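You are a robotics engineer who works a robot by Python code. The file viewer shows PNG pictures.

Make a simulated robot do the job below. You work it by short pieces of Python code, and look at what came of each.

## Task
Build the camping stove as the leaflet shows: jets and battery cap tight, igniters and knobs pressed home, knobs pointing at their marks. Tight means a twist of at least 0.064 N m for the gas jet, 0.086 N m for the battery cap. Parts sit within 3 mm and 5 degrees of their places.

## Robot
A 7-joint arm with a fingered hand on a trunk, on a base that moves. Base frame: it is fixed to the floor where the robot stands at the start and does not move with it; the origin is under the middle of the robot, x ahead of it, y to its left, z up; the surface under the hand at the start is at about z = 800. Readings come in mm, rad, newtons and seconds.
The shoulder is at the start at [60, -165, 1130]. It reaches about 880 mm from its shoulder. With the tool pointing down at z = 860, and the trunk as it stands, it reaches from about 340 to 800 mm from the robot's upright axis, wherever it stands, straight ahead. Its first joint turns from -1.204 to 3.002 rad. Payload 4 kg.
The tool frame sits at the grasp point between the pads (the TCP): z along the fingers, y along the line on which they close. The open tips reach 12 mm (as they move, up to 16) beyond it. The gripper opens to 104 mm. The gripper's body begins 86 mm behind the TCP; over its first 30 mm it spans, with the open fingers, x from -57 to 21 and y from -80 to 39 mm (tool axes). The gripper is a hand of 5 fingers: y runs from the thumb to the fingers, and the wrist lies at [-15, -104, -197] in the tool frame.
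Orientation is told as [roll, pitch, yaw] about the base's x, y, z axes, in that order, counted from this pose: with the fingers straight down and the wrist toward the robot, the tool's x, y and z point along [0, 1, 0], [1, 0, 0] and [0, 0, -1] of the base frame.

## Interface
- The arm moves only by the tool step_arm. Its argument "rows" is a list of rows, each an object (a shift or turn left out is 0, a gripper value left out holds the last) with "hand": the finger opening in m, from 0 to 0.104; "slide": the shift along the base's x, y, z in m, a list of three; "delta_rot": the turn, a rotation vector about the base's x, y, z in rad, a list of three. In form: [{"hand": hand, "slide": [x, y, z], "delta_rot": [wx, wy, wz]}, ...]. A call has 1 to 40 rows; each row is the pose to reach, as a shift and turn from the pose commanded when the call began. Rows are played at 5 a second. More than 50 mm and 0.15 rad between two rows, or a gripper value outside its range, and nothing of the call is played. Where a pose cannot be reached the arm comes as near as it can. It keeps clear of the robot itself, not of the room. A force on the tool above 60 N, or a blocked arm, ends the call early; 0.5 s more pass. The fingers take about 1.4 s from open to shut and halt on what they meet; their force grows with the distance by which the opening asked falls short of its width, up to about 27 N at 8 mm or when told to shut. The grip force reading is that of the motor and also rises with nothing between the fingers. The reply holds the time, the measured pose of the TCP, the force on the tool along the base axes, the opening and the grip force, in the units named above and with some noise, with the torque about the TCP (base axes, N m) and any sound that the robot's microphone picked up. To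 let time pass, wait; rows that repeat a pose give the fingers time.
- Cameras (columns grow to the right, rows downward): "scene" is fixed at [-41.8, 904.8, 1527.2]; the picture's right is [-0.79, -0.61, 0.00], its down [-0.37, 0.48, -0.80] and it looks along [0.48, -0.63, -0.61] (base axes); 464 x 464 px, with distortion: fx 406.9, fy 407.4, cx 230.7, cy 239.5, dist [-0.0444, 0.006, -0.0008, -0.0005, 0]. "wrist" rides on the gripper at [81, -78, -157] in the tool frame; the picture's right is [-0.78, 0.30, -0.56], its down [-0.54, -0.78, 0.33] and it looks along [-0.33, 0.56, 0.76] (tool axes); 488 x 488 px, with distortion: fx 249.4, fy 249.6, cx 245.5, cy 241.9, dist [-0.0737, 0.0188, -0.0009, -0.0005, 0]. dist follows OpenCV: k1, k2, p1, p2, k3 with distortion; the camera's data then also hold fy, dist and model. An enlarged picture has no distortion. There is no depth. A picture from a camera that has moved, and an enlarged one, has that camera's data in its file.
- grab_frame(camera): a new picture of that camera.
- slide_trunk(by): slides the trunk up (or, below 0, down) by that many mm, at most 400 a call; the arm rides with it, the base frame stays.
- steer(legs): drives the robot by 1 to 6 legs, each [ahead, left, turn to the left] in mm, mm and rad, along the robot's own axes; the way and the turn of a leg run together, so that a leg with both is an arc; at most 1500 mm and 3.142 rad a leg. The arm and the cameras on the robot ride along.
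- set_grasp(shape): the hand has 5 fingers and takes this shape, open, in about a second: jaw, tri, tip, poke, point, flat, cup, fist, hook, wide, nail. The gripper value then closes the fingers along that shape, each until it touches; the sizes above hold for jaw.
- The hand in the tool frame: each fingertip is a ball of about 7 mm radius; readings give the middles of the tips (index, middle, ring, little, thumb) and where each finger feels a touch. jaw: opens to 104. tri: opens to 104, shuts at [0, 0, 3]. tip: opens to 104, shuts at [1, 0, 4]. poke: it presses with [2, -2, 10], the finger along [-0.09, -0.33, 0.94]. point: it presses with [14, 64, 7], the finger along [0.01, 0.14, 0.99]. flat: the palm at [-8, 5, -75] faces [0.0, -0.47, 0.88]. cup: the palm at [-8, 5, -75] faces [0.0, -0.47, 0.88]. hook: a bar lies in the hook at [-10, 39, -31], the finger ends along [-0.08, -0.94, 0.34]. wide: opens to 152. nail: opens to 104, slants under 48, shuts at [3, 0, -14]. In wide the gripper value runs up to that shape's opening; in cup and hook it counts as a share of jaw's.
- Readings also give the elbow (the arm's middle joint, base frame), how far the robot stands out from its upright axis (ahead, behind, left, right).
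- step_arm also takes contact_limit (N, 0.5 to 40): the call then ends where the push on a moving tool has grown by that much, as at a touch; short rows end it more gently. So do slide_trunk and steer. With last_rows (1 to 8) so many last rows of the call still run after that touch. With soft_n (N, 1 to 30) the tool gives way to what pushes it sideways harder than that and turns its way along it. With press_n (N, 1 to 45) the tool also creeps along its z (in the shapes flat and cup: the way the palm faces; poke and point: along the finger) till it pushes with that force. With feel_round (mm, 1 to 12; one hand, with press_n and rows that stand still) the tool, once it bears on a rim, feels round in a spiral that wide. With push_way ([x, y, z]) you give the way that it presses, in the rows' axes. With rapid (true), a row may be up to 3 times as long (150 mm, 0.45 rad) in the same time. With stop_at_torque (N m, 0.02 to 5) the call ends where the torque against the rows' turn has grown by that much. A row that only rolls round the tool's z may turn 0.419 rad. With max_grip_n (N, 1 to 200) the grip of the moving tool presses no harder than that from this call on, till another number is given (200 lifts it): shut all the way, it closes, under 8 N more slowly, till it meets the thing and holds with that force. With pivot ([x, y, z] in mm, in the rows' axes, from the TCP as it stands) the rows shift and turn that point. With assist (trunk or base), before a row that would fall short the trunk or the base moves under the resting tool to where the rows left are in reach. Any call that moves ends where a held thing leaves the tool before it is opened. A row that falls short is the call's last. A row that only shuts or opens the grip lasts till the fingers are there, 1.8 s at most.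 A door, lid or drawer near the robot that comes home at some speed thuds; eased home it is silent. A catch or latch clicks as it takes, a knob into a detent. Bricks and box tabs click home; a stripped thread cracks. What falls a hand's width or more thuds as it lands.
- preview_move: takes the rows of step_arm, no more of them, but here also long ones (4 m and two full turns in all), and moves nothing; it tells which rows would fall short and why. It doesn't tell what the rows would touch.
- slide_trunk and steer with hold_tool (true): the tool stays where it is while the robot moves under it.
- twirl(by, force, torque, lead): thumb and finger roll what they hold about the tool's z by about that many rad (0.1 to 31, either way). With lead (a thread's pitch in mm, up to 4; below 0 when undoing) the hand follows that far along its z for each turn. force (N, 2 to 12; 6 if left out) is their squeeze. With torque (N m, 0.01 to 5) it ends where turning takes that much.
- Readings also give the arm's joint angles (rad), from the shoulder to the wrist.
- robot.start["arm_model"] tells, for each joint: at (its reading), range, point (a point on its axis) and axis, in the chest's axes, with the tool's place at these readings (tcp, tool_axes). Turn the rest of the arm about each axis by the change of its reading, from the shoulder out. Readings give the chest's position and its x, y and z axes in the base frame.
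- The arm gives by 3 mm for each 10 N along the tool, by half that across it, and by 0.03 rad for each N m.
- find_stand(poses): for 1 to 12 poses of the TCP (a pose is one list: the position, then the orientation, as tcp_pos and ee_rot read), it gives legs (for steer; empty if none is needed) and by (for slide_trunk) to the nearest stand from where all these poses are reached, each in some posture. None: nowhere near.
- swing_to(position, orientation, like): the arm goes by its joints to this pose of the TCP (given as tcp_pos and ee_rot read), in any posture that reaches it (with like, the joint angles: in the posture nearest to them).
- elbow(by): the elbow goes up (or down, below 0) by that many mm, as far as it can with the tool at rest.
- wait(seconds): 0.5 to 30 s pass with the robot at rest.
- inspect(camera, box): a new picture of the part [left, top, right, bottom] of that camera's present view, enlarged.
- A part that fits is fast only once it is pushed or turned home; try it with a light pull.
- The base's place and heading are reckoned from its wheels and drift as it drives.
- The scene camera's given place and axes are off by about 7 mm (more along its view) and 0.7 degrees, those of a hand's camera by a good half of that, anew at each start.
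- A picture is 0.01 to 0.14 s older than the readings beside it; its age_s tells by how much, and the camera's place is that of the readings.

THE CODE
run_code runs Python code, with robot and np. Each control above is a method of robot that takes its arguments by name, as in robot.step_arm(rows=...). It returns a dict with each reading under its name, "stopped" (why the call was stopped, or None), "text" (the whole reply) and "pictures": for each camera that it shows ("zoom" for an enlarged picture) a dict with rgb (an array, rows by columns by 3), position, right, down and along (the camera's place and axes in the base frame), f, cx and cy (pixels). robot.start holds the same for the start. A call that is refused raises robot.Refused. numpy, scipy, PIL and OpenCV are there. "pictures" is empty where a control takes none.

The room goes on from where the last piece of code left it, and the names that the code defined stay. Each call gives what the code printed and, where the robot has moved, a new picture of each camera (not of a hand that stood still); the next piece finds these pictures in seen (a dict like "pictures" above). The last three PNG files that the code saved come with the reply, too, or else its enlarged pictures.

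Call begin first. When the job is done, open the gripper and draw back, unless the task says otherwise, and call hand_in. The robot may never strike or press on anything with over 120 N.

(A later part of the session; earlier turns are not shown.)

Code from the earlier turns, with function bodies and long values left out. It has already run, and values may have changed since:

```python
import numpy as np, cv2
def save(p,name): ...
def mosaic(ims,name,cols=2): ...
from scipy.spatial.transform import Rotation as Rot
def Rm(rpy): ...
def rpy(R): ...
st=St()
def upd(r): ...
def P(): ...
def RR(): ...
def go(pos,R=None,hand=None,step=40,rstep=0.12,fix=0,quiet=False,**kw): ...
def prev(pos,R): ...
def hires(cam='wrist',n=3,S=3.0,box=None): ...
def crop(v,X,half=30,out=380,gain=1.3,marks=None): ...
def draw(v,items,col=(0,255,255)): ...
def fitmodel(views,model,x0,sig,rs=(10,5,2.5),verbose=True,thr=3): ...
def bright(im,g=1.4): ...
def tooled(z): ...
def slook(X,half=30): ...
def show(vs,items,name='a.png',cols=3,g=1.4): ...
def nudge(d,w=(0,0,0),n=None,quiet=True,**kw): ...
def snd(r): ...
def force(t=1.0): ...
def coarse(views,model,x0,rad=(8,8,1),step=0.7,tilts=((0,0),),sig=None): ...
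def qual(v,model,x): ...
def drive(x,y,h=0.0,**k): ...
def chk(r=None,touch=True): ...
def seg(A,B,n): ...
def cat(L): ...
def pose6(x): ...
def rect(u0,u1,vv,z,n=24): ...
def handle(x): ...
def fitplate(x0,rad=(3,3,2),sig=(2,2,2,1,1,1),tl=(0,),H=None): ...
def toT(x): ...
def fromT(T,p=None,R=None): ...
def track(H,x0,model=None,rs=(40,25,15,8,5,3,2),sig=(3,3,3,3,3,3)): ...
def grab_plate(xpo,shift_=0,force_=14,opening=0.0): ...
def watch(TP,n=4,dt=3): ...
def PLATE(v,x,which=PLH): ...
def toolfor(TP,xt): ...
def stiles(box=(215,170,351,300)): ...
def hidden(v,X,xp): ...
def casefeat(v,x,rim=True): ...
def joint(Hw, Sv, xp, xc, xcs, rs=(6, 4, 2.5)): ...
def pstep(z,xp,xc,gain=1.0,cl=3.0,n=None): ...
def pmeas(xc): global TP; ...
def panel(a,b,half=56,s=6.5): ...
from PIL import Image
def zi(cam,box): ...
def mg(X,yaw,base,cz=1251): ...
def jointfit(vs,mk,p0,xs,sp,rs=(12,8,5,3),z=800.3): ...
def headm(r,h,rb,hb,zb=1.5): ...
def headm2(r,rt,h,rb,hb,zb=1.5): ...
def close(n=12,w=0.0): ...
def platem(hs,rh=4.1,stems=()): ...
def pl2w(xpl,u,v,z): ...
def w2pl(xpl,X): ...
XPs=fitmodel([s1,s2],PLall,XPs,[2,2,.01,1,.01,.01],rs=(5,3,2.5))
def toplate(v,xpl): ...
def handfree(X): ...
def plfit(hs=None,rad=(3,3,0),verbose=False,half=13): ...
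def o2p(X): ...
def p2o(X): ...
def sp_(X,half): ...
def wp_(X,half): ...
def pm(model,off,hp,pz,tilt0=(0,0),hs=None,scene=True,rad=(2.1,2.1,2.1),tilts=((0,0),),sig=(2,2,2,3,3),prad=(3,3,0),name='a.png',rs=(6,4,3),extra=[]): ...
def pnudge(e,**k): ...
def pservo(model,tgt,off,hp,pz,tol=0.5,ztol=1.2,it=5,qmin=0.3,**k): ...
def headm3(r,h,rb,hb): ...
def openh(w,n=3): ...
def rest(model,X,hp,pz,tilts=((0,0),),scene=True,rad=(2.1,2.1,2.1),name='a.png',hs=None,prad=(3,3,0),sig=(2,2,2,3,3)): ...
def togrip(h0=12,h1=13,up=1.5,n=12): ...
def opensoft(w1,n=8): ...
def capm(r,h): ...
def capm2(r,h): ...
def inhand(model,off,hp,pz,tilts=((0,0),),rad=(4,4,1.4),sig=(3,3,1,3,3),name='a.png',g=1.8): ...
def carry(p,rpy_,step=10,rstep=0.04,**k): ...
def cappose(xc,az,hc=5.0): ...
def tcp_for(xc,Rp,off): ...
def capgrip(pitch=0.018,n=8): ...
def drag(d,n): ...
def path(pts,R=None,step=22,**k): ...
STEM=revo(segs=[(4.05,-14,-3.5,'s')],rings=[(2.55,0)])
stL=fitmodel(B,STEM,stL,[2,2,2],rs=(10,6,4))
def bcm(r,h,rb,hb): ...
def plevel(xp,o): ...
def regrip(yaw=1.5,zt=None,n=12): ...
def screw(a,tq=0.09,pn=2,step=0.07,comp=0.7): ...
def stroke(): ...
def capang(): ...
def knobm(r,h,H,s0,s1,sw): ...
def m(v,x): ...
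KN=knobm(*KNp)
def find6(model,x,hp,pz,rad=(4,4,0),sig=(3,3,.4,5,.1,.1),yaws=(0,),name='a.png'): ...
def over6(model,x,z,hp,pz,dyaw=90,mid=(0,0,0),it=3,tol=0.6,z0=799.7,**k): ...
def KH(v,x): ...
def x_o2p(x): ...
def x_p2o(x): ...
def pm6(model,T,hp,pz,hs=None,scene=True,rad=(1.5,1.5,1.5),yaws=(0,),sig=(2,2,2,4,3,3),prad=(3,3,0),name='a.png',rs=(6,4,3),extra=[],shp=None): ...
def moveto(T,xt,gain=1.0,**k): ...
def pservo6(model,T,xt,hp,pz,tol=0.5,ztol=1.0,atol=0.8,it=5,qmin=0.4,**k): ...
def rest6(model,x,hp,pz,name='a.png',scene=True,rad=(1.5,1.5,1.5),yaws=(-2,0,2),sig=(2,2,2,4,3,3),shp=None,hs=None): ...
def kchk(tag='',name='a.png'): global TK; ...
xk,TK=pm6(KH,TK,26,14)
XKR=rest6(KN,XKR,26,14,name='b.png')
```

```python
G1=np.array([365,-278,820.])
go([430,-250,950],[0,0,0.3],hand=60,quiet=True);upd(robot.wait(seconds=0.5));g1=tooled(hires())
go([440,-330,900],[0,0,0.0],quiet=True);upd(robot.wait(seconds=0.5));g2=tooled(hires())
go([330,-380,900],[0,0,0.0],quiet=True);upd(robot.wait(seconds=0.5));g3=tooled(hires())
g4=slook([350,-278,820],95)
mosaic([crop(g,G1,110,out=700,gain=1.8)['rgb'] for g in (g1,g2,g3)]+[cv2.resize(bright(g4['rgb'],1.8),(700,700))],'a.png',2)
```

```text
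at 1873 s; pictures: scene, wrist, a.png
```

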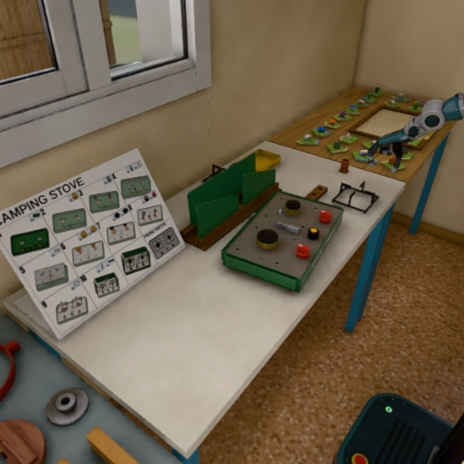

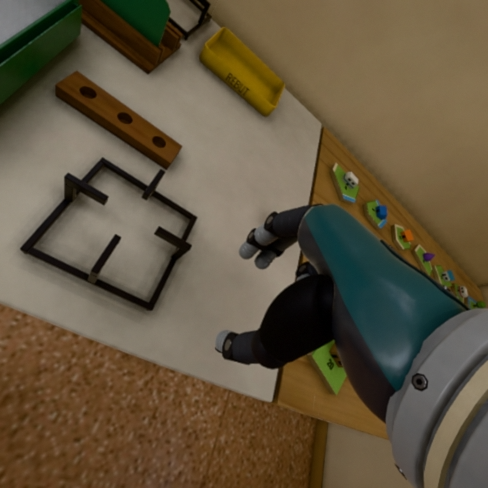

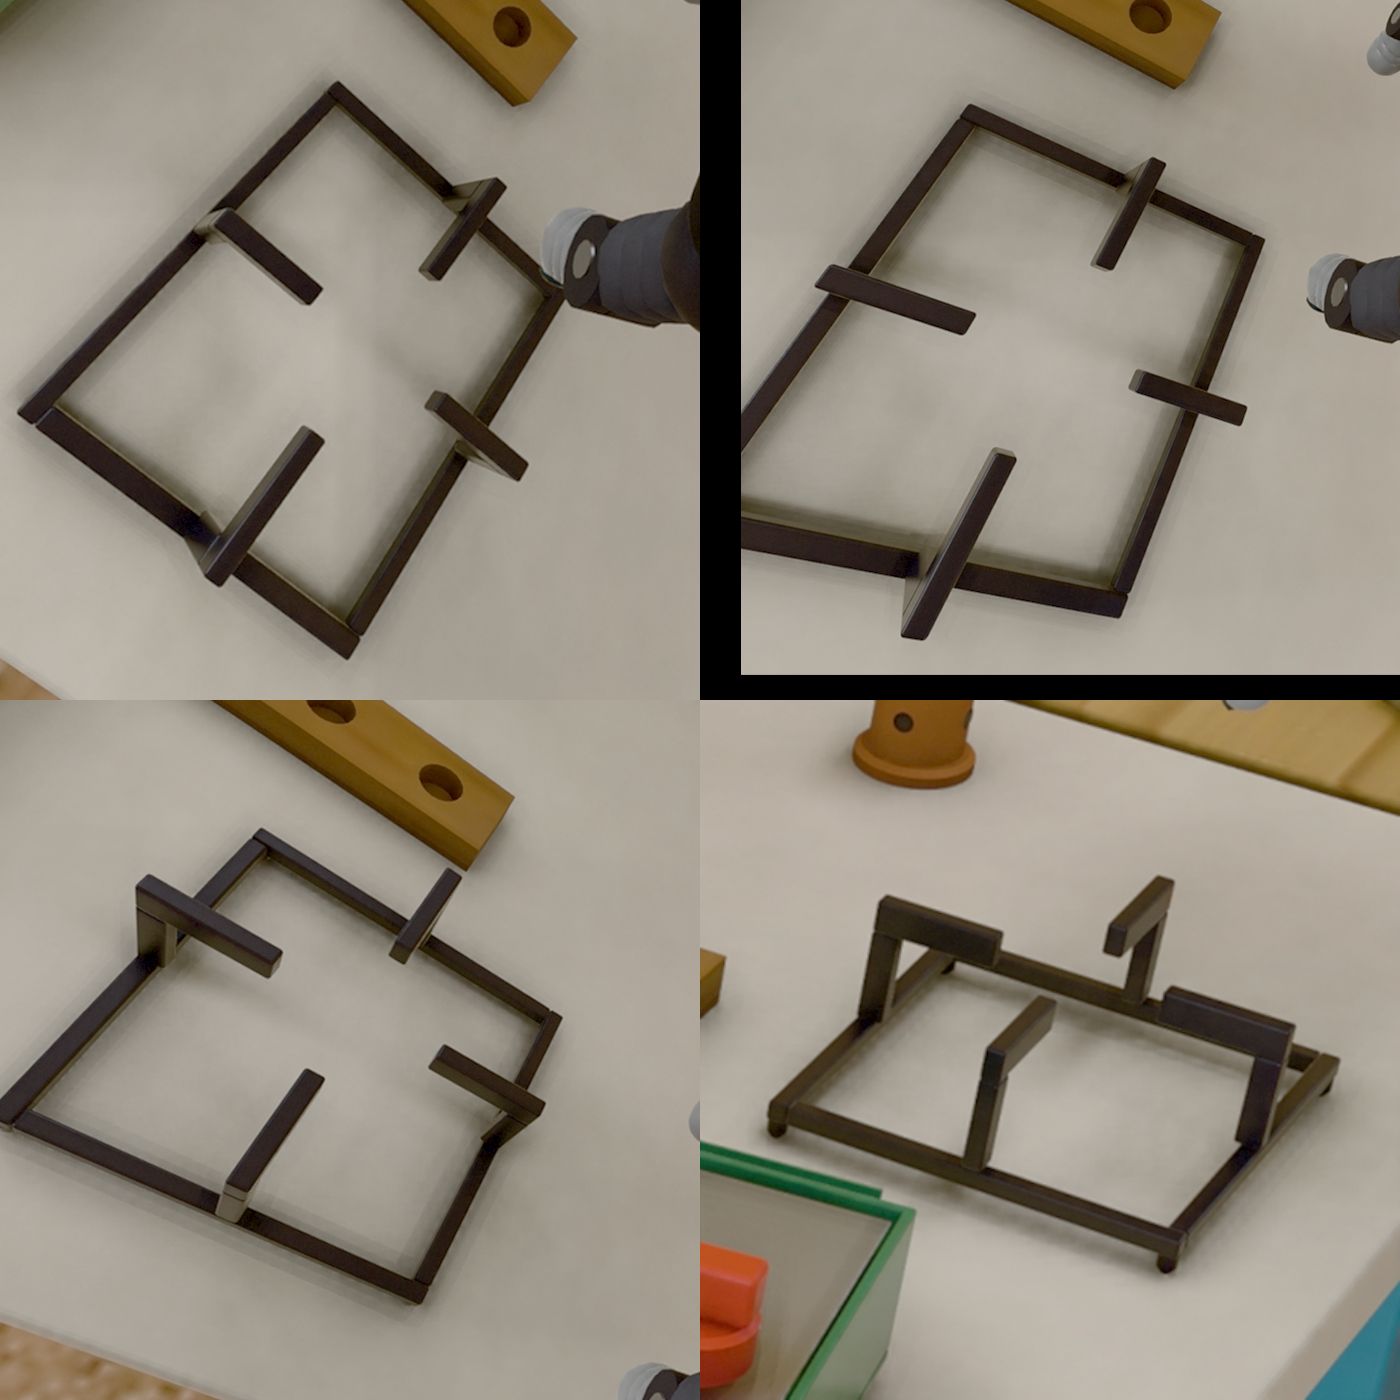

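```python
def boxedges(lo,hi,cam,dens=0.25,skip=()):
    # silhouette edges of an axis-aligned box, seen from cam (local axes)
    lo=np.array(lo,float);hi=np.array(hi,float);L=[]
    vis=lambda ax,s:(cam[ax]>hi[ax]) if s else (cam[ax]<lo[ax])
    for a in range(3):
        b,c=[i for i in range(3) if i!=a]
        if a in skip: continue
        for sb in (0,1):
            for sc in (0,1):
                if vis(b,sb)!=vis(c,sc):
                    A=np.zeros(3);A[b]=(lo,hi)[sb][b];A[c]=(lo,hi)[sc][c];B=A.copy();A[a]=lo[a];B[a]=hi[a]
                    L.append(seg(A,B,max(2,int(round({0:1,1:1,2:1}[a]*dens*np.round(hi[a]-lo[a]))))))
    return L
def gratem(zf=7,hf=6,H=46,ha=9,ri=24,wa=3,ro=60,wf=6,wp=9,ns=(22,9,5)):
    cache={}
    def m(v,x):
        R=pose6(np.r_[x,0,0,0]);cam=R.T@(v['position']-x[:3]);Xs=[];Ts=[]
        key=id(v)
        if key not in m.cams or np.linalg.norm(m.cams[key]-cam)>12: m.cams[key]=cam
        cam=m.cams[key]
        for k in range(4):
            Q=Rot.from_rotvec([0,0,k*np.pi/2]).as_matrix();c=Q.T@cam
            L=boxedges([ro-wf,-52,zf],[ro,52,zf+hf],c,0.2,skip=(0,2))
            L+=[(a+0,b) for a,b in boxedges([24,-wa,H-ha],[60,wa,H],c,0.3)]
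            for j in range(len(L)):
                a=L[j][0]
                if a[:,2].min()>20: a=a.copy();a[:,0]=ri+(a[:,0]-24)*(ro-ri)/36;L[j]=(a,L[j][1])
            L+=boxedges([ro-wp,-wa,17],[ro,wa,34],c,0.3,skip=(0,1))
            X,T=cat(L);Xs.append(X@Q.T);Ts.append(T@Q.T)
        return np.vstack(Xs)@R.T+x[:3],np.vstack(Ts)@R.T
    m.cams={}
    return m
GM=gratem()
vs=[crop(g,G1,100,out=900,gain=1) for g in (g1,g2,g3)]+[g4];idx={id(v):i for i,v in enumerate(vs)}
xs=[coarse([v],GM,[a,b,800,2,0,0],(10,10,0),step=1.0,tilts=[(a,) for a in (-3,-1.5,0,1.5,3)]) for v,(a,b) in zip(vs,[(366,-276)]*3+[(352,-278)])];print(xs)
show(vs,lambda v:[GM(v,xs[idx[id(v)]])[0]],'a.png',2,g=1.8)
go([400,-300,960],[0,0,0.6],quiet=True)
upd(robot.set_grasp(shape='wide'));print(st.r['width'],st.r['fingertips'])
for w in (136,120,108):
    openh(w,4);print(st.r['fingertips'])
```

```text
[array([ 367., -277.,  800.,    2.,    0.,    0.]), array([ 365., -276.,  800.,    2.,    0.,    0.]), array([ 367., -275.,  800.,    2.,    0.,    0.]), array([ 349. , -280. ,  800. ,    0.5,    0. ,    0. ])]
150.9 [[6.4, 80.9, -13.5], [-11.4, 81.0, -12.6], [-28.3, 74.7, -11.3], [-44.5, 69.1, -28.8], [-0.6, -81.9, -13.6]]
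t 1877.5 p [400.7, -300.8, 963.5] rot [-0.001, -0.003, 0.602] F [-0.5, -0.6, -0.2] T [0.01, -0.02, 0.01] w 135.9 g 0.0 stop None
[[5.9, 73.9, -6.4], [-10.9, 75.0, -6.8], [-26.5, 76.4, -9.9], [-43.9, 72.1, -30.8], [0.1, -75.8, -8.3]]
t 1879.3 p [400.7, -300.7, 963.4] rot [-0.001, -0.003, 0.602] F [-0.5, -0.7, 0.9] T [0.0, -0.02, 0.01] w 119.0 g 0.1 stop None
[[5.8, 67.1, -1.8], [-11.0, 66.8, 0.5], [-27.3, 67.0, -4.9], [-42.9, 64.0, -24.7], [-0.7, -66.5, -2.7]]
t 1880.5 p [400.7, -300.7, 963.4] rot [-0.001, -0.003, 0.602] F [0.0, -0.6, 0.5] T [0.01, -0.05, -0.03] w 105.1 g 0.1 stop None
[[5.7, 60.0, 2.1], [-11.3, 61.1, 2.8], [-26.6, 62.6, -0.7], [-43.0, 60.5, -21.0], [-0.3, -62.2, 0.5]]
at 1881 s; pictures: scene, wrist, a.png
```

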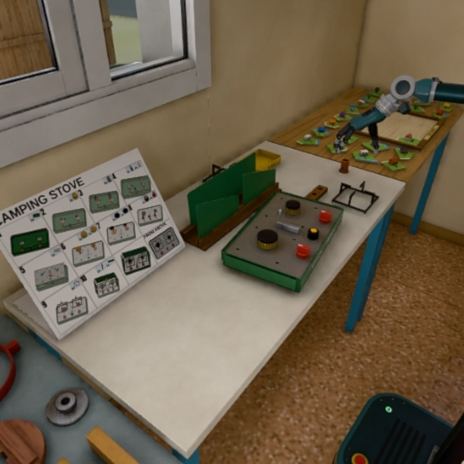

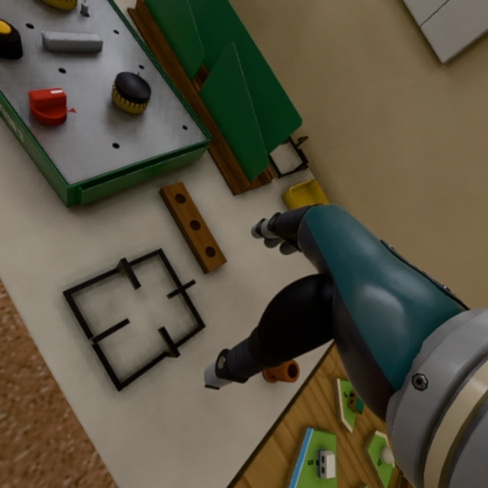

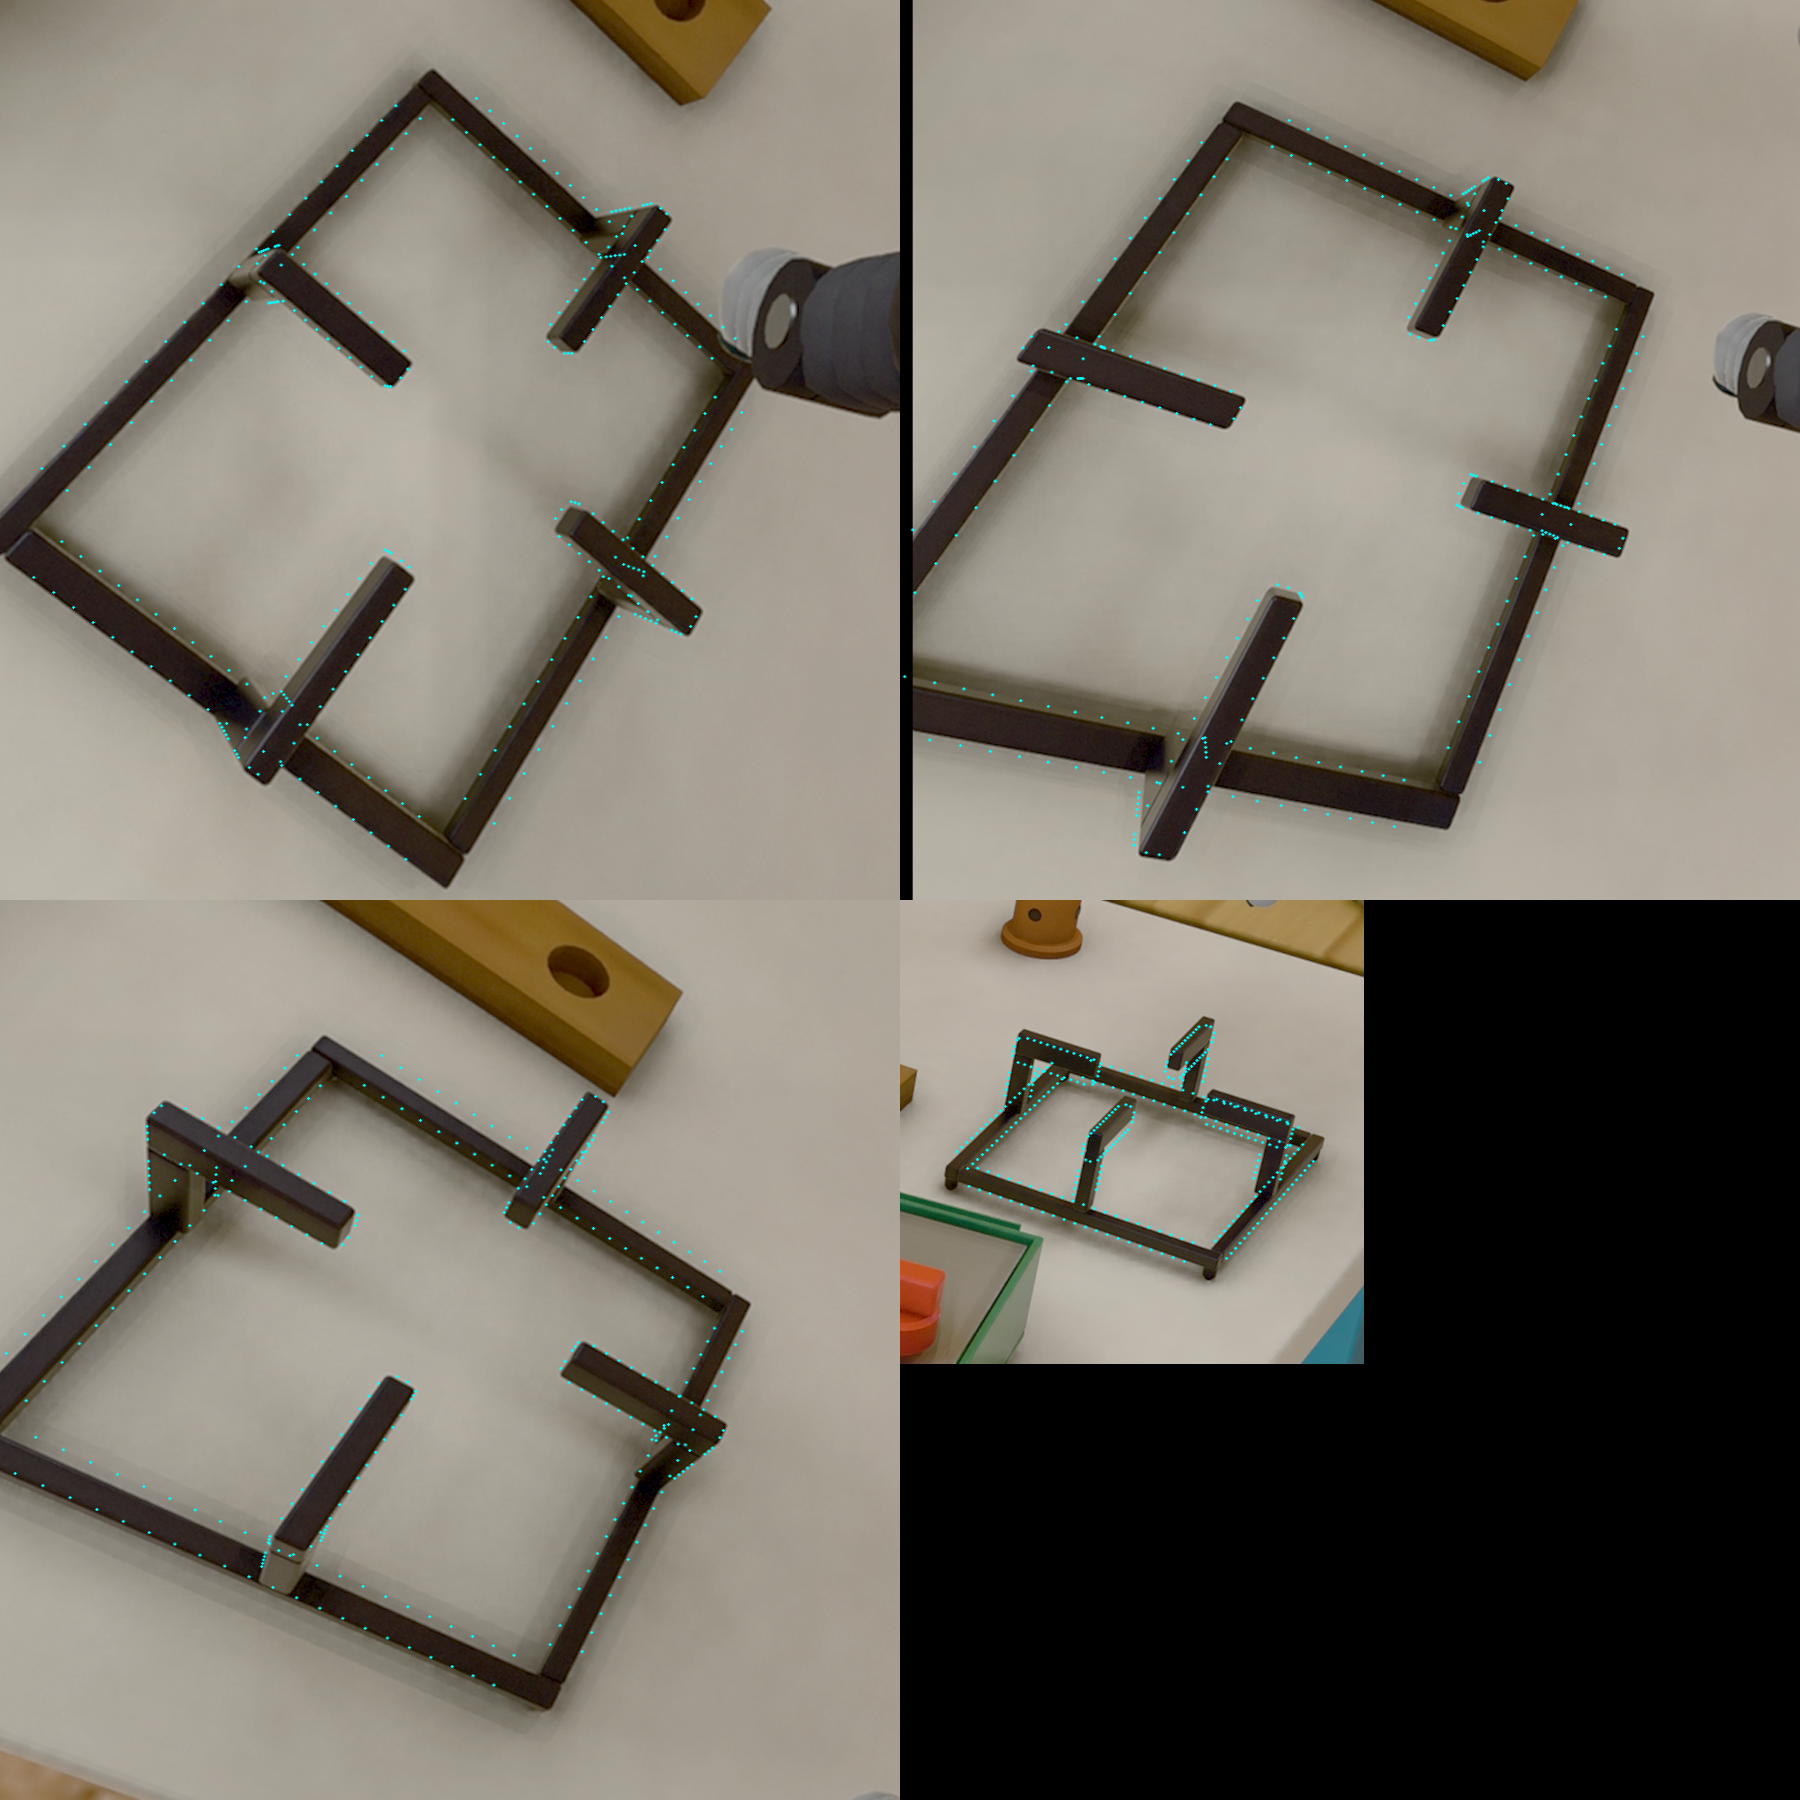

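```python
def boxedges(lo,hi,cam,ns,lo0=None,hi0=None,trim=0):
    lo=np.array(lo,float);hi=np.array(hi,float);L=[];l0=lo if lo0 is None else lo0;h0=hi if hi0 is None else hi0
    vis=lambda ax,s:(cam[ax]>h0[ax]) if s else (cam[ax]<l0[ax])
    for a in range(3):
        if not ns[a]: continue
        b,c=[i for i in range(3) if i!=a]
        for sb in (0,1):
            for sc in (0,1):
                if vis(b,sb)!=vis(c,sc):
                    A=np.zeros(3);A[b]=(lo,hi)[sb][b];A[c]=(lo,hi)[sc][c];B=A.copy();A[a]=lo[a];B[a]=hi[a];L.append(seg(A,B,ns[a]))
    return L
GC={}
def gratem(zf=6,hf=5,H=46,ha=8,ri=24,wa=2.6,ro=59.5,wf=5,wp=8,pegs=True):
    def m(v,x):
        R=pose6(np.r_[x,0,0,0]);cam=R.T@(v['position']-x[:3]);Xs=[];Ts=[]
        if 'gcam' not in v or np.linalg.norm(v['gcam']-cam)>15: v['gcam']=cam
        cam=v['gcam']
        for k in range(4):
            Q=Rot.from_rotvec([0,0,k*np.pi/2]).as_matrix();c=Q.T@cam
            L=boxedges([ro-wf,-55,zf],[ro,55,zf+hf],c,(0,20,0),[54.5,-55,6],[59.5,55,11])
            L+=boxedges([ri,-wa,H-ha],[ro,wa,H],c,(9,2,2),[24,-2.6,38],[59.5,2.6,46])
            L+=boxedges([ro-wp,-wa,15],[ro,wa,35],c,(0,0,5),[51.5,-2.6,15],[59.5,2.6,35])
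            X,T=cat(L);Xs.append(X@Q.T);Ts.append(T@Q.T)
        return np.vstack(Xs)@R.T+x[:3],np.vstack(Ts)@R.T
    return m
def m(v,x):
    i=idx[id(v)];return gratem(*x[:9])(v,np.r_[x[9+3*i:11+3*i],799.7,x[11+3*i],0,0])
x=fitmodel(vs,m,np.r_[6,5,46,8,24,2.6,59.5,5,8,np.ravel([[a[0],a[1],a[3]] for a in xs])],[2,1,2,1,1,.5,.3,1,1]+[2,2,2]*4,rs=(14,9,6,4))
show(vs,lambda v:[m(v,x)[0]],'a.png',2,g=1.8)
```

```text
[   5.83    5.22   48.88    8.91   24.24    2.79   59.66    5.36    7.47  366.31 -276.82    2.27  364.97 -276.08    2.14  365.6  -275.23    2.27  349.68
 -282.72    0.9 ] n 1084 med 0.35
at 1881 s; pictures: a.png
```

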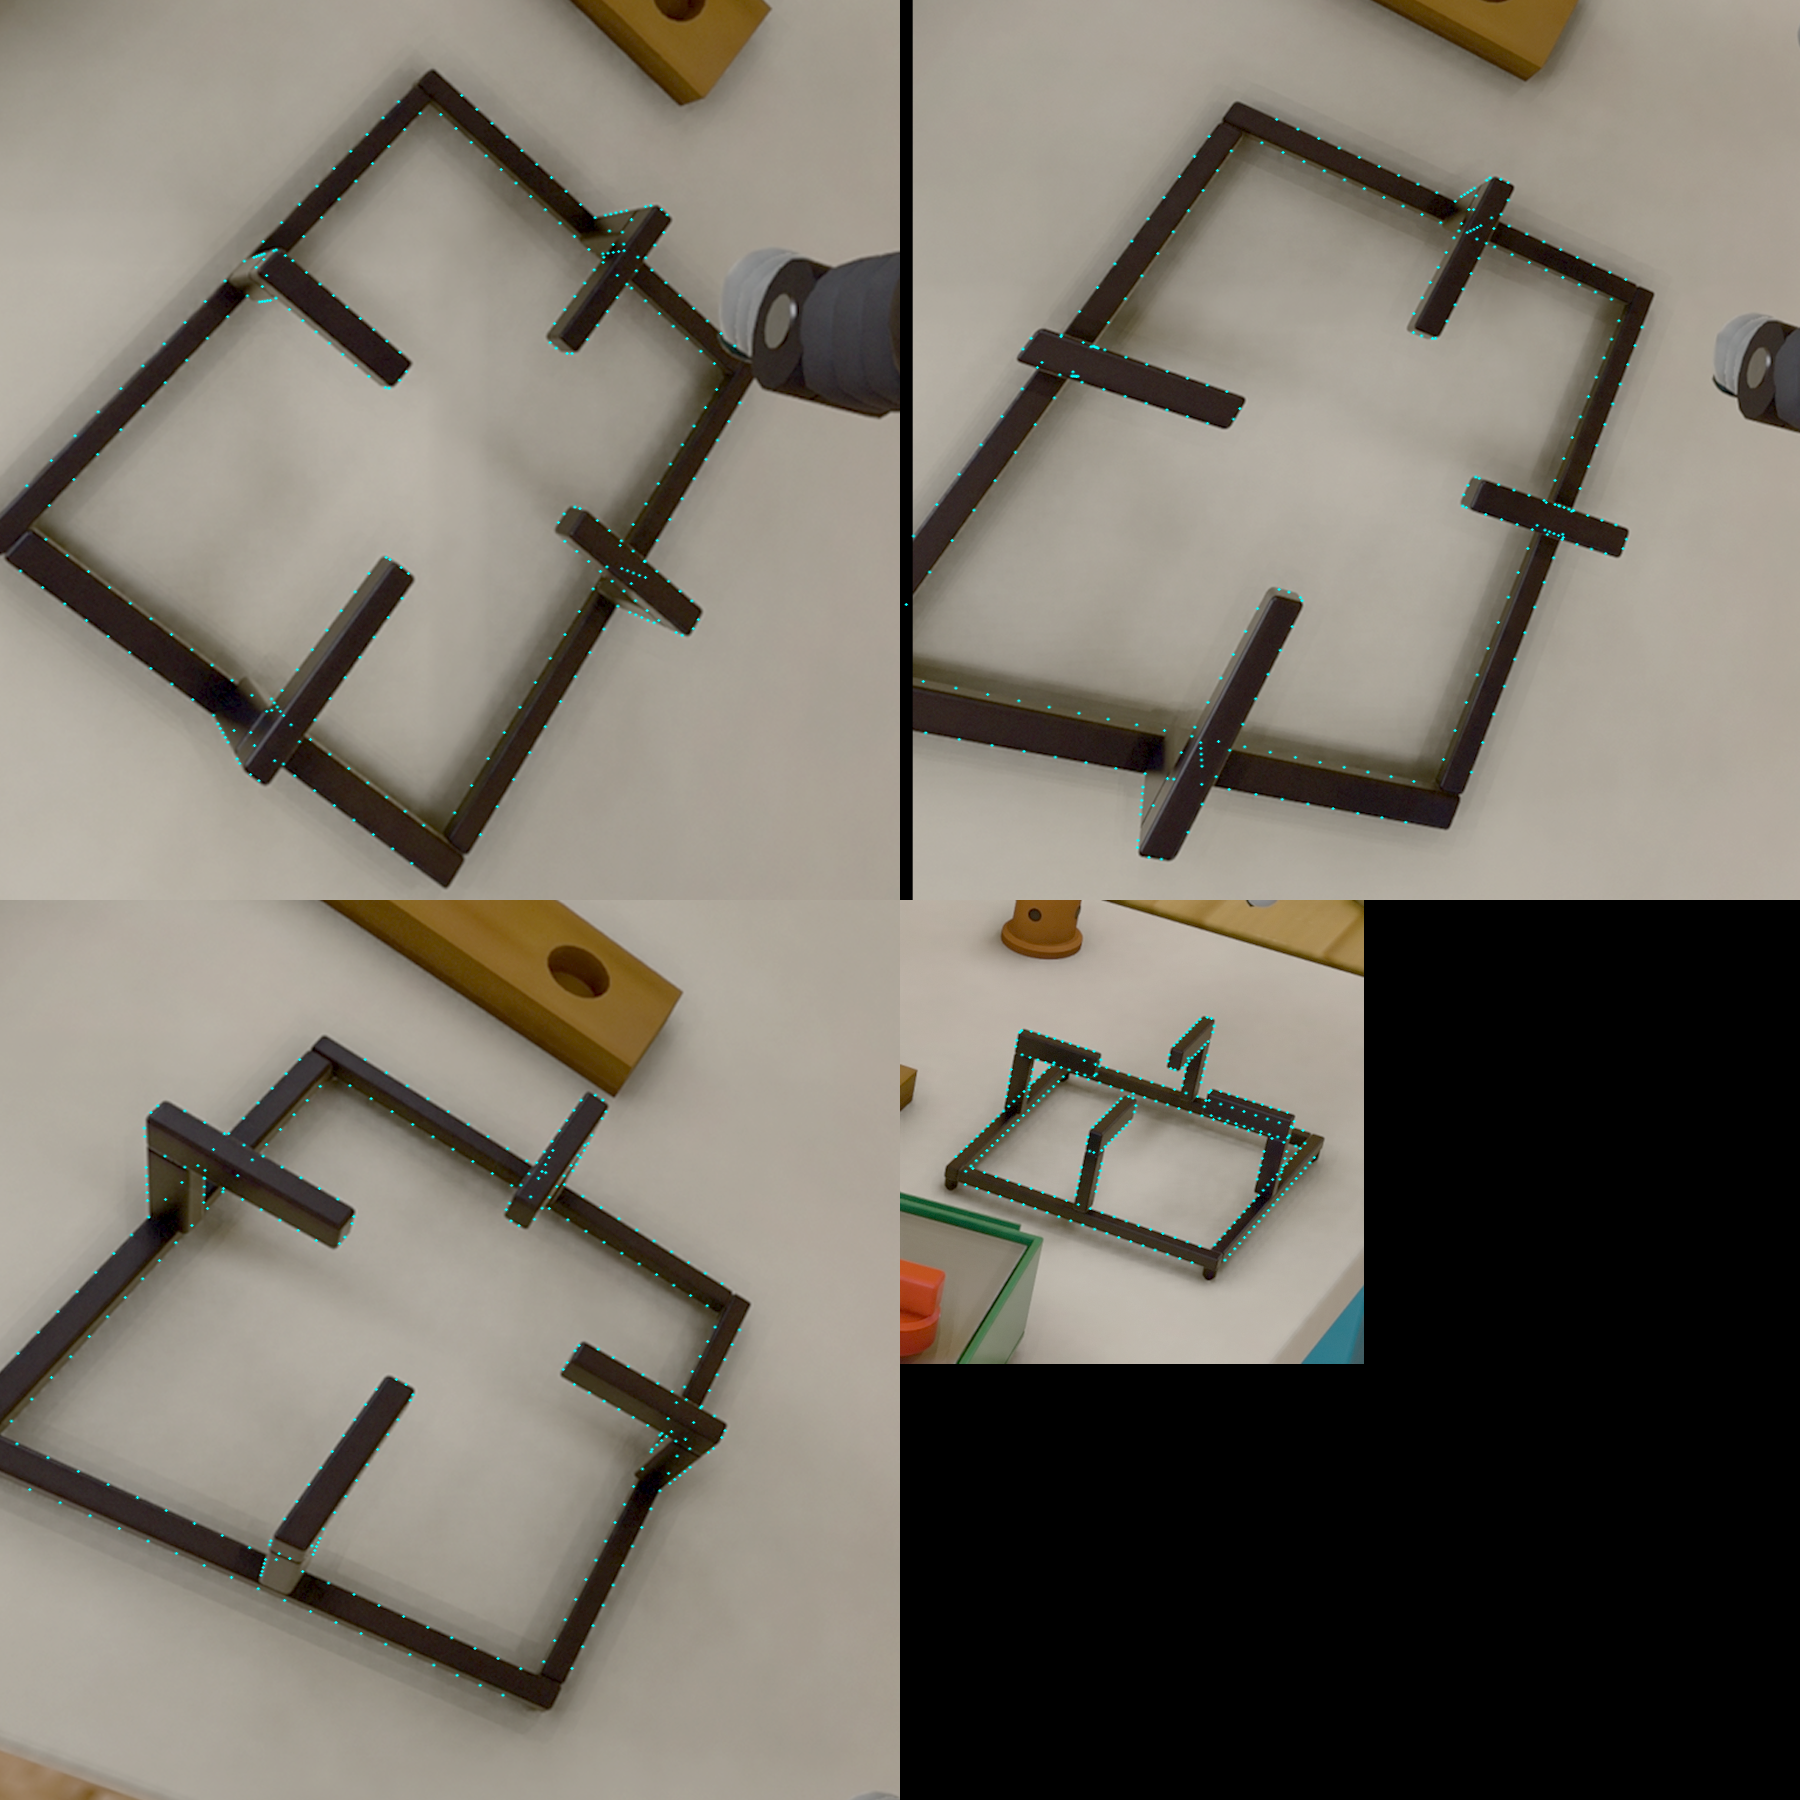

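```python
GMp=x[:9].copy();GM=gratem(*GMp);XG=np.r_[x[12:14],799.7,x[14],0,0]
go([380,-100,980],[0,0,0.45],hand=119,quiet=True);upd(robot.wait(seconds=1))
print(st.r['fingertips'])
s=slook(P()-[8,0,-40],100)
d=-(np.array([8,3,0]))
pts=[P()+d+RR()@np.array([a,b,c]) for a in (0,) for b in (-60,60) for c in np.arange(-60,11,5)]
im=draw(dict(s,rgb=bright(s['rgb'],1.5)),[np.array(pts)])
Image.fromarray(cv2.resize(im,(928,928),interpolation=cv2.INTER_CUBIC)).save('a.png')
```

```text
[[5.7, 65.5, -0.6], [-11.5, 67.2, -0.4], [-27.9, 67.1, -4.3], [-42.6, 62.1, -21.6], [0.2, -67.1, -3.2]]
at 1883 s; pictures: scene, wrist, a.png
```

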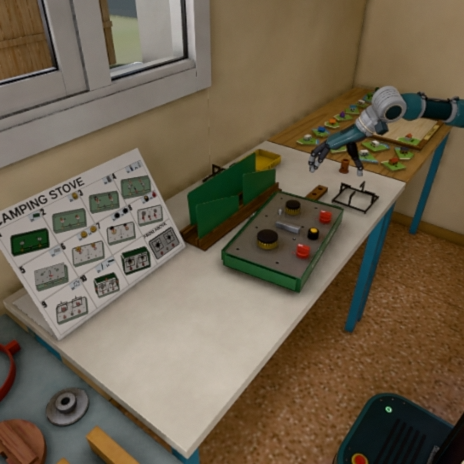

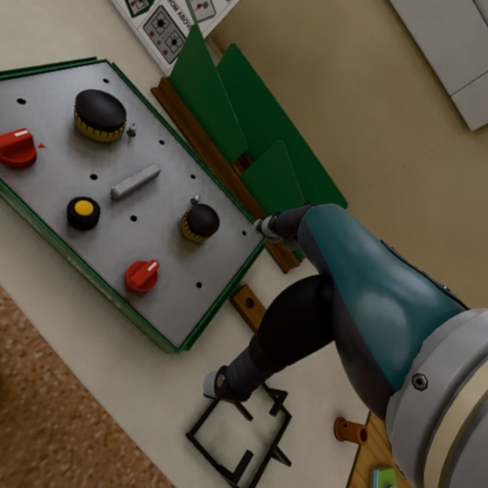

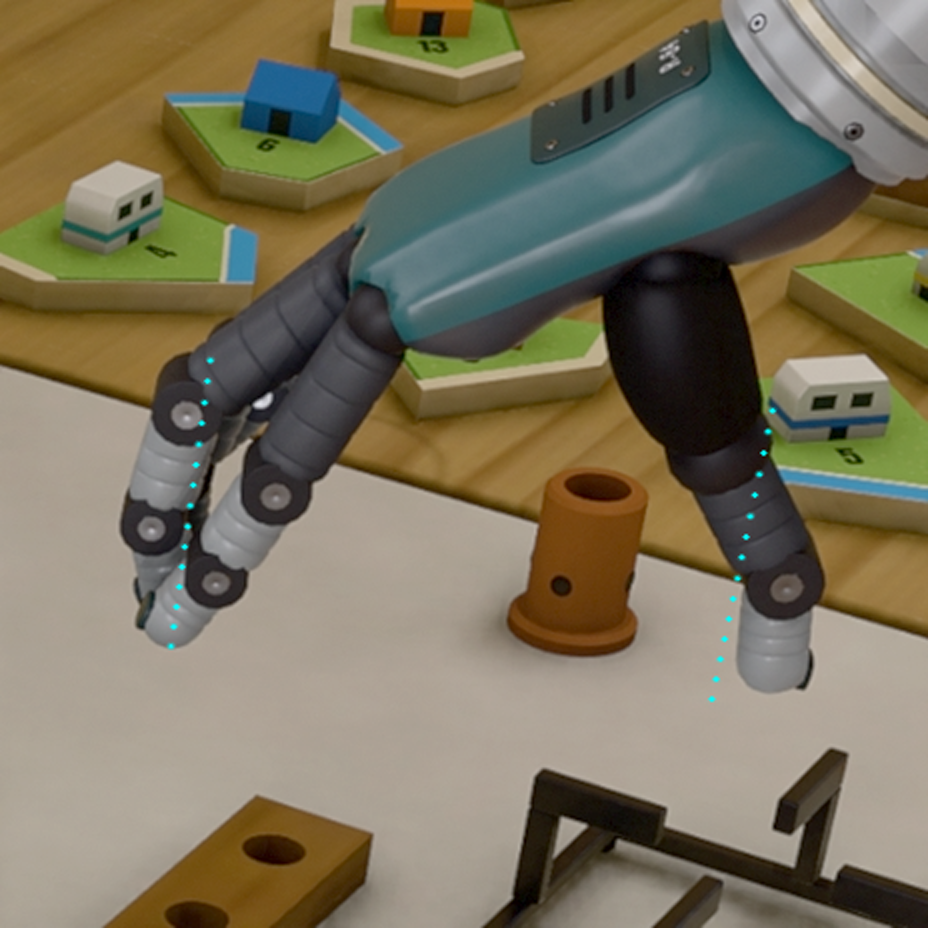

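```python
def gripT(mf=(-11.3,66.5,0.0),th=(0,-66.5,-2.8),h=38):
    mf=np.array(mf);th=np.array(th);Y=(mf-th)/np.linalg.norm(mf-th);Z=np.array([0,0,-1.]);Z=Z-Y*(Z@Y);Z/=np.linalg.norm(Z);X=np.cross(Y,Z)
    M=np.c_[X,Y,Z];return (mf+th)/2-Z*h,M   # the grate's origin and axes in the tool frame
TG0=gripT();print(TG0)
def gview(x,model=None,half=92): 
    return crop(tooled(hires()),x[:3]+[0,0,25],half,out=900,gain=1)
def gfind(x,rad=(4,4,0),sig=(3,3,.5,3,.2,.2),yaws=(0,),name='a.png',extra=[]):
    upd(robot.wait(seconds=0.5));v=gview(x)
    x=coarse([v],GM,x,rad,step=0.8,tilts=[(a,) for a in yaws]);x=fitmodel([v],GM,x,sig,rs=(8,5,3),verbose=False);gfind.q=qual(v,GM,x);gfind.v=v
    show([v],[GM(v,x)[0]]+extra,name,1,g=1.8);return x
go([380,-200,960],[0,0,1.2],hand=136,quiet=True)
drive(-110,0)
p,R=toolfor(TG0,XG);print(p,rpy(R),prev(p,R))
go(p+[0,0,45],R,hand=136);print(st.r['elbow'],st.r['joint angles'])
XG=gfind(XG,rad=(10,10,0),yaws=(-1,0,1));print(XG,gfind.q)
```

```text
(array([-5.58, -0.79, 36.59]), array([[-1.  , -0.08, -0.  ],
       [-0.08,  1.  ,  0.02],
       [ 0.  ,  0.02, -1.  ]]))
base [-115.6, 1.4, -0.003] None [393.9, -293.1, 960.9]
[ 359.37 -276.74  836.29] [-0.   -0.02  1.69] every row is in reach
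fingertips at the last pose, as now bent (base frame): [[344.0, -204.0, 847.0], [360.0, -201.0, 845.0], [377.0, -199.0, 849.0], [394.0, -201.0, 869.0], [369.0, -351.0, 843.0]]
t 1888.3 p [360.2, -276.2, 882.7] rot [-0.001, -0.022, 1.697] F [-0.4, -0.2, 0.0] T [-0.01, 0.02, 0.01] w 136.6 g 0.0 stop None
[73.7, -446.5, 1113.5] [0.679, 1.033, -0.805, 1.463, 1.833, -1.407, -1.51]
[ 364.66 -273.73  800.93    2.23    0.01   -0.03] 0.8355263157894737
at 1889 s; pictures: scene, wrist, a.png
```

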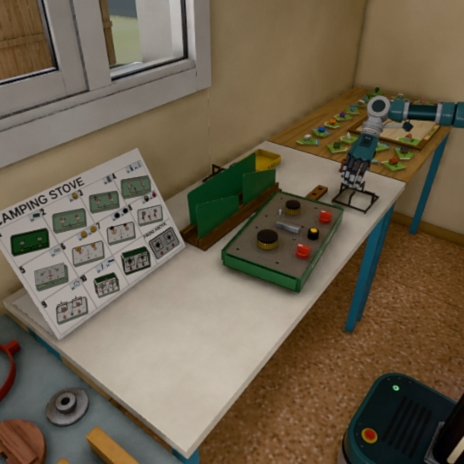

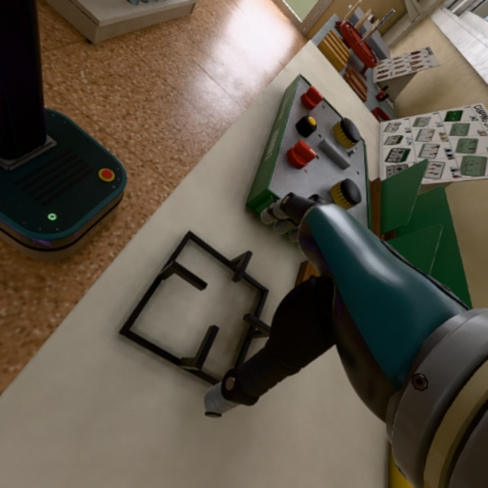

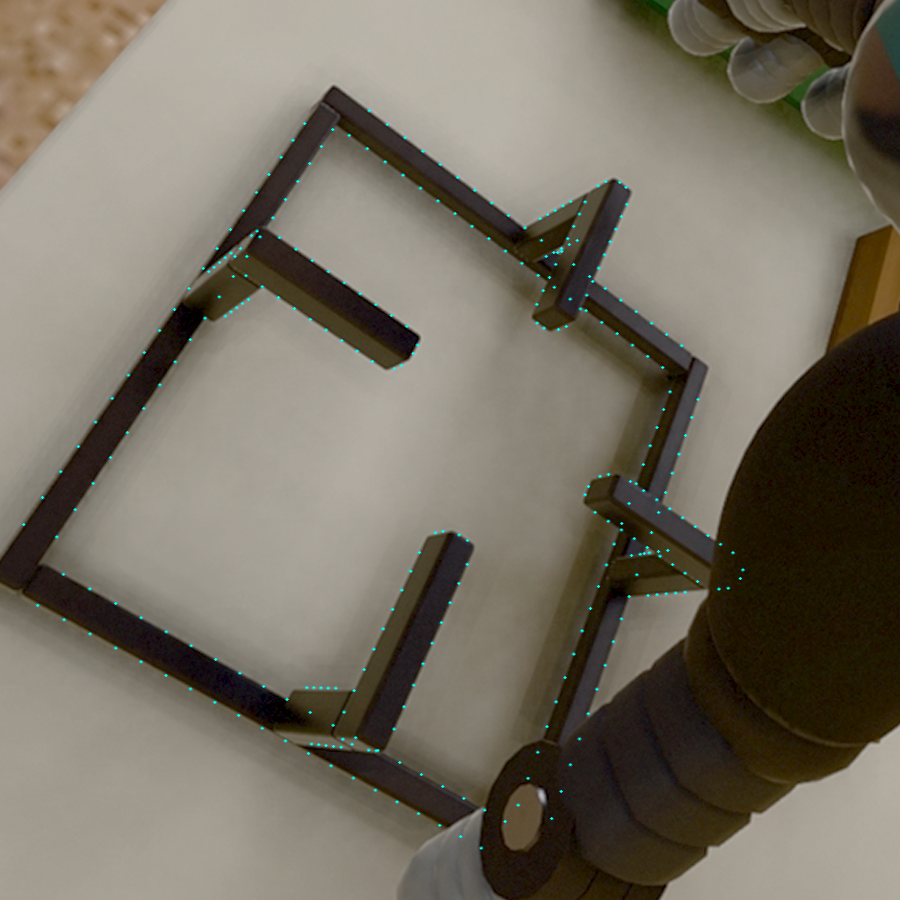

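```python
def galign(x,dz,it=2,tol=0.7):
    for i in range(it+1):
        p,R=toolfor(TG0,x);e=p+[0,0,dz]-P();w=Rot.from_matrix(R@RR().T).as_rotvec()
        if i: print('  grate',x,'q %.2f'%gfind.q,'e',e,'w',w)
        if i and (np.linalg.norm(e[:2])<tol and abs(e[2])<1.5 and np.linalg.norm(w)<0.008 or i==it): break
        nudge(e,w,contact_limit=3);chk(touch=False)
        x=x.copy();x[2]=799.9;x[4:]=0;x=gfind(x,rad=(2.4,2.4,0))
        if gfind.q<0.5: raise RuntimeError('poor')
    return x
XG=galign(XG,18,1);XG=galign(XG,0,3)
openh(126,4);print(st.r['fingertips'],st.r.get('touch'))
XG=gfind(XG,rad=(1,1,0),extra=[P()+RR()@np.array(t) for t in st.r['fingertips']])
T=toT(XG);print([np.round(T[1].T@(np.array(t)-T[0]),1).tolist() for t in st.r['fingertips']])
save(dict(rgb=cv2.resize(bright(slook([351,-222,840],35)['rgb'],1.8),(700,700))),'b.png')
```

```text
grate [ 363.07 -274.2   799.1     2.3     0.14   -0.02] q 0.70 e [0.95 0.84 0.38] w [-0. -0.  0.]
  grate [ 364.82 -275.2   799.97    2.23   -0.03   -0.02] q 0.67 e [-0.3  -0.95 -1.24] w [-0.    0.01  0.  ]
  grate [ 364.76 -274.98  798.94    2.29    0.03   -0.18] q 0.63 e [-0.46  0.63  0.51] w [0. 0. 0.]
  grate [ 364.68 -274.15  799.32    2.23   -0.07   -0.09] q 0.61 e [ 0.61 -0.17  0.2 ] w [-0.   -0.01 -0.  ]
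t 1896.5 p [358.4, -274.4, 835.8] rot [0.002, -0.023, 1.698] F [0.7, 0.6, -0.7] T [0.03, -0.01, -0.02] w 126.2 g 0.1 stop None
[[6.0, 70.3, -4.1], [-10.8, 70.6, -2.5], [-28.3, 69.9, -6.1], [-42.9, 68.7, -26.6], [-1.4, -71.8, -5.0]] None
[[-18.3, 70.0, 42.3], [-0.7, 71.4, 41.9], [16.0, 72.8, 43.9], [30.8, 72.4, 64.2], [0.8, -70.1, 40.1]]
at 1897 s; pictures: scene, wrist, a.png, b.png
```

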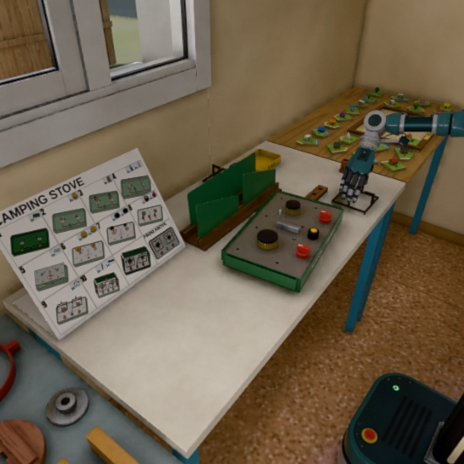

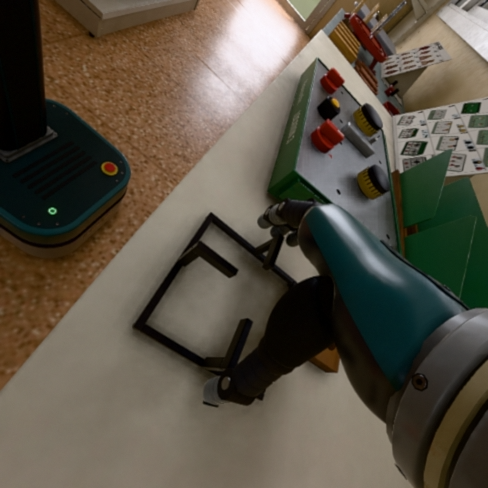

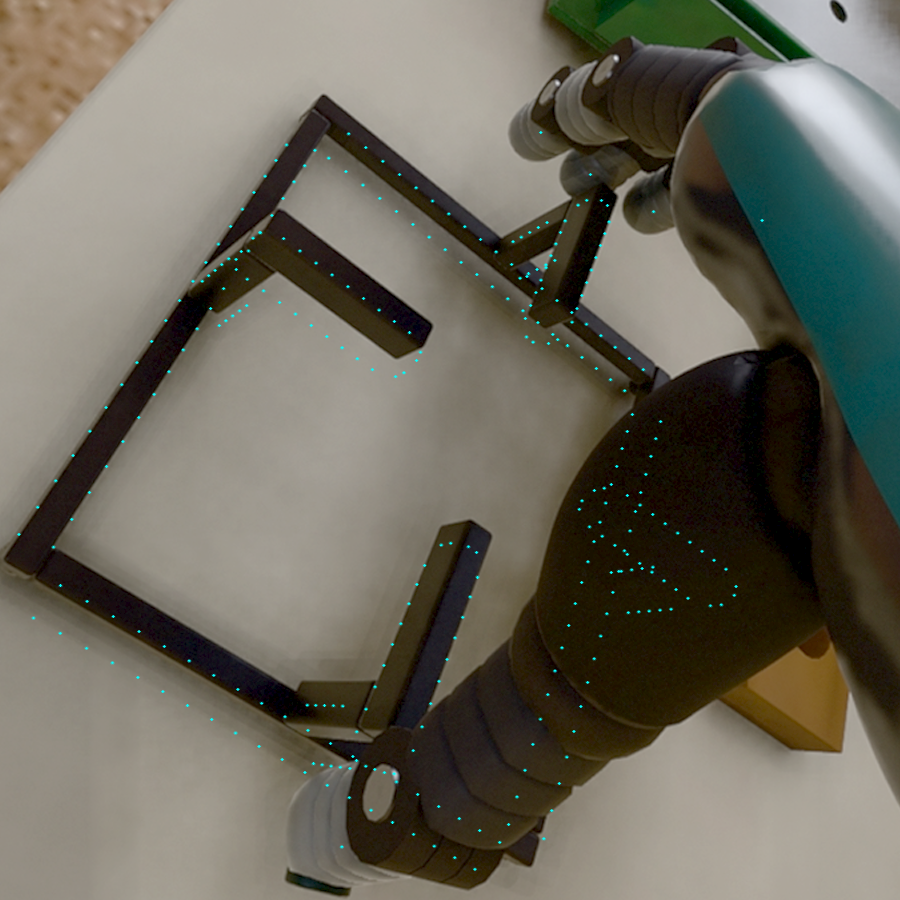

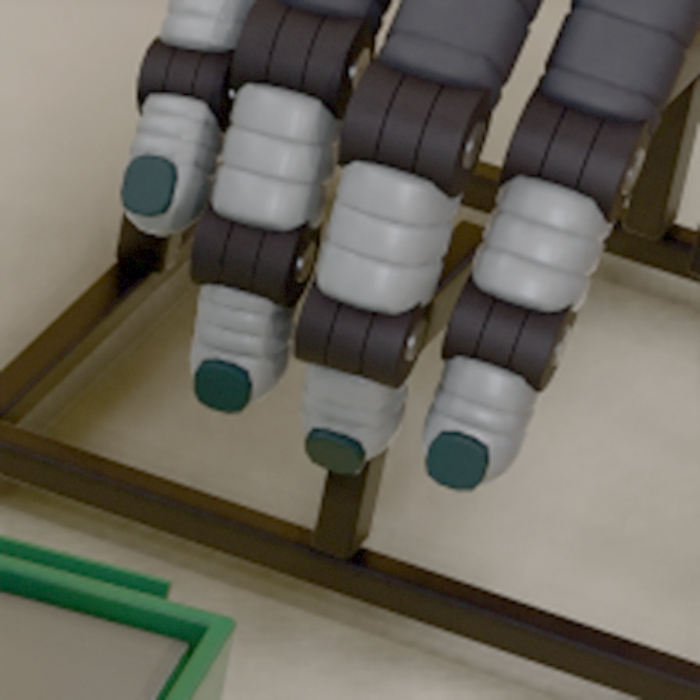

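```python
XG=gfind(np.r_[XG[:2],799.9,2.2,0,0],rad=(7,7,0),extra=[P()+RR()@np.array(t) for t in st.r['fingertips']]);print(XG,gfind.q)
T=toT(XG);print([np.round(T[1].T@(np.array(t)-T[0]),1).tolist() for t in st.r['fingertips']])
g5=slook([350,-278,820],95);y=coarse([g5],GM,[349.7,-282.7,799.7,0.9,0,0],(6,6,0));y=fitmodel([g5],GM,y,(3,3,.01,3,.01,.01),rs=(6,4,3));show([g5],[GM(g5,y)[0]],'b.png',1)
print(st.r.get('touch'),force())
```

```text
[ 364.08 -270.45  799.29    1.94   -0.05   -0.07] 0.6217105263157895
[[-18.3, 65.3, 42.2], [-0.7, 66.7, 42.0], [15.9, 68.1, 44.1], [30.7, 67.8, 64.5], [0.7, -74.8, 40.5]]
[ 349.21 -279.    799.7     0.65    0.     -0.  ] n 237 med 0.27
None [ 0.21 -0.19  0.06]
at 1898 s; pictures: scene, wrist, a.png, b.png
```

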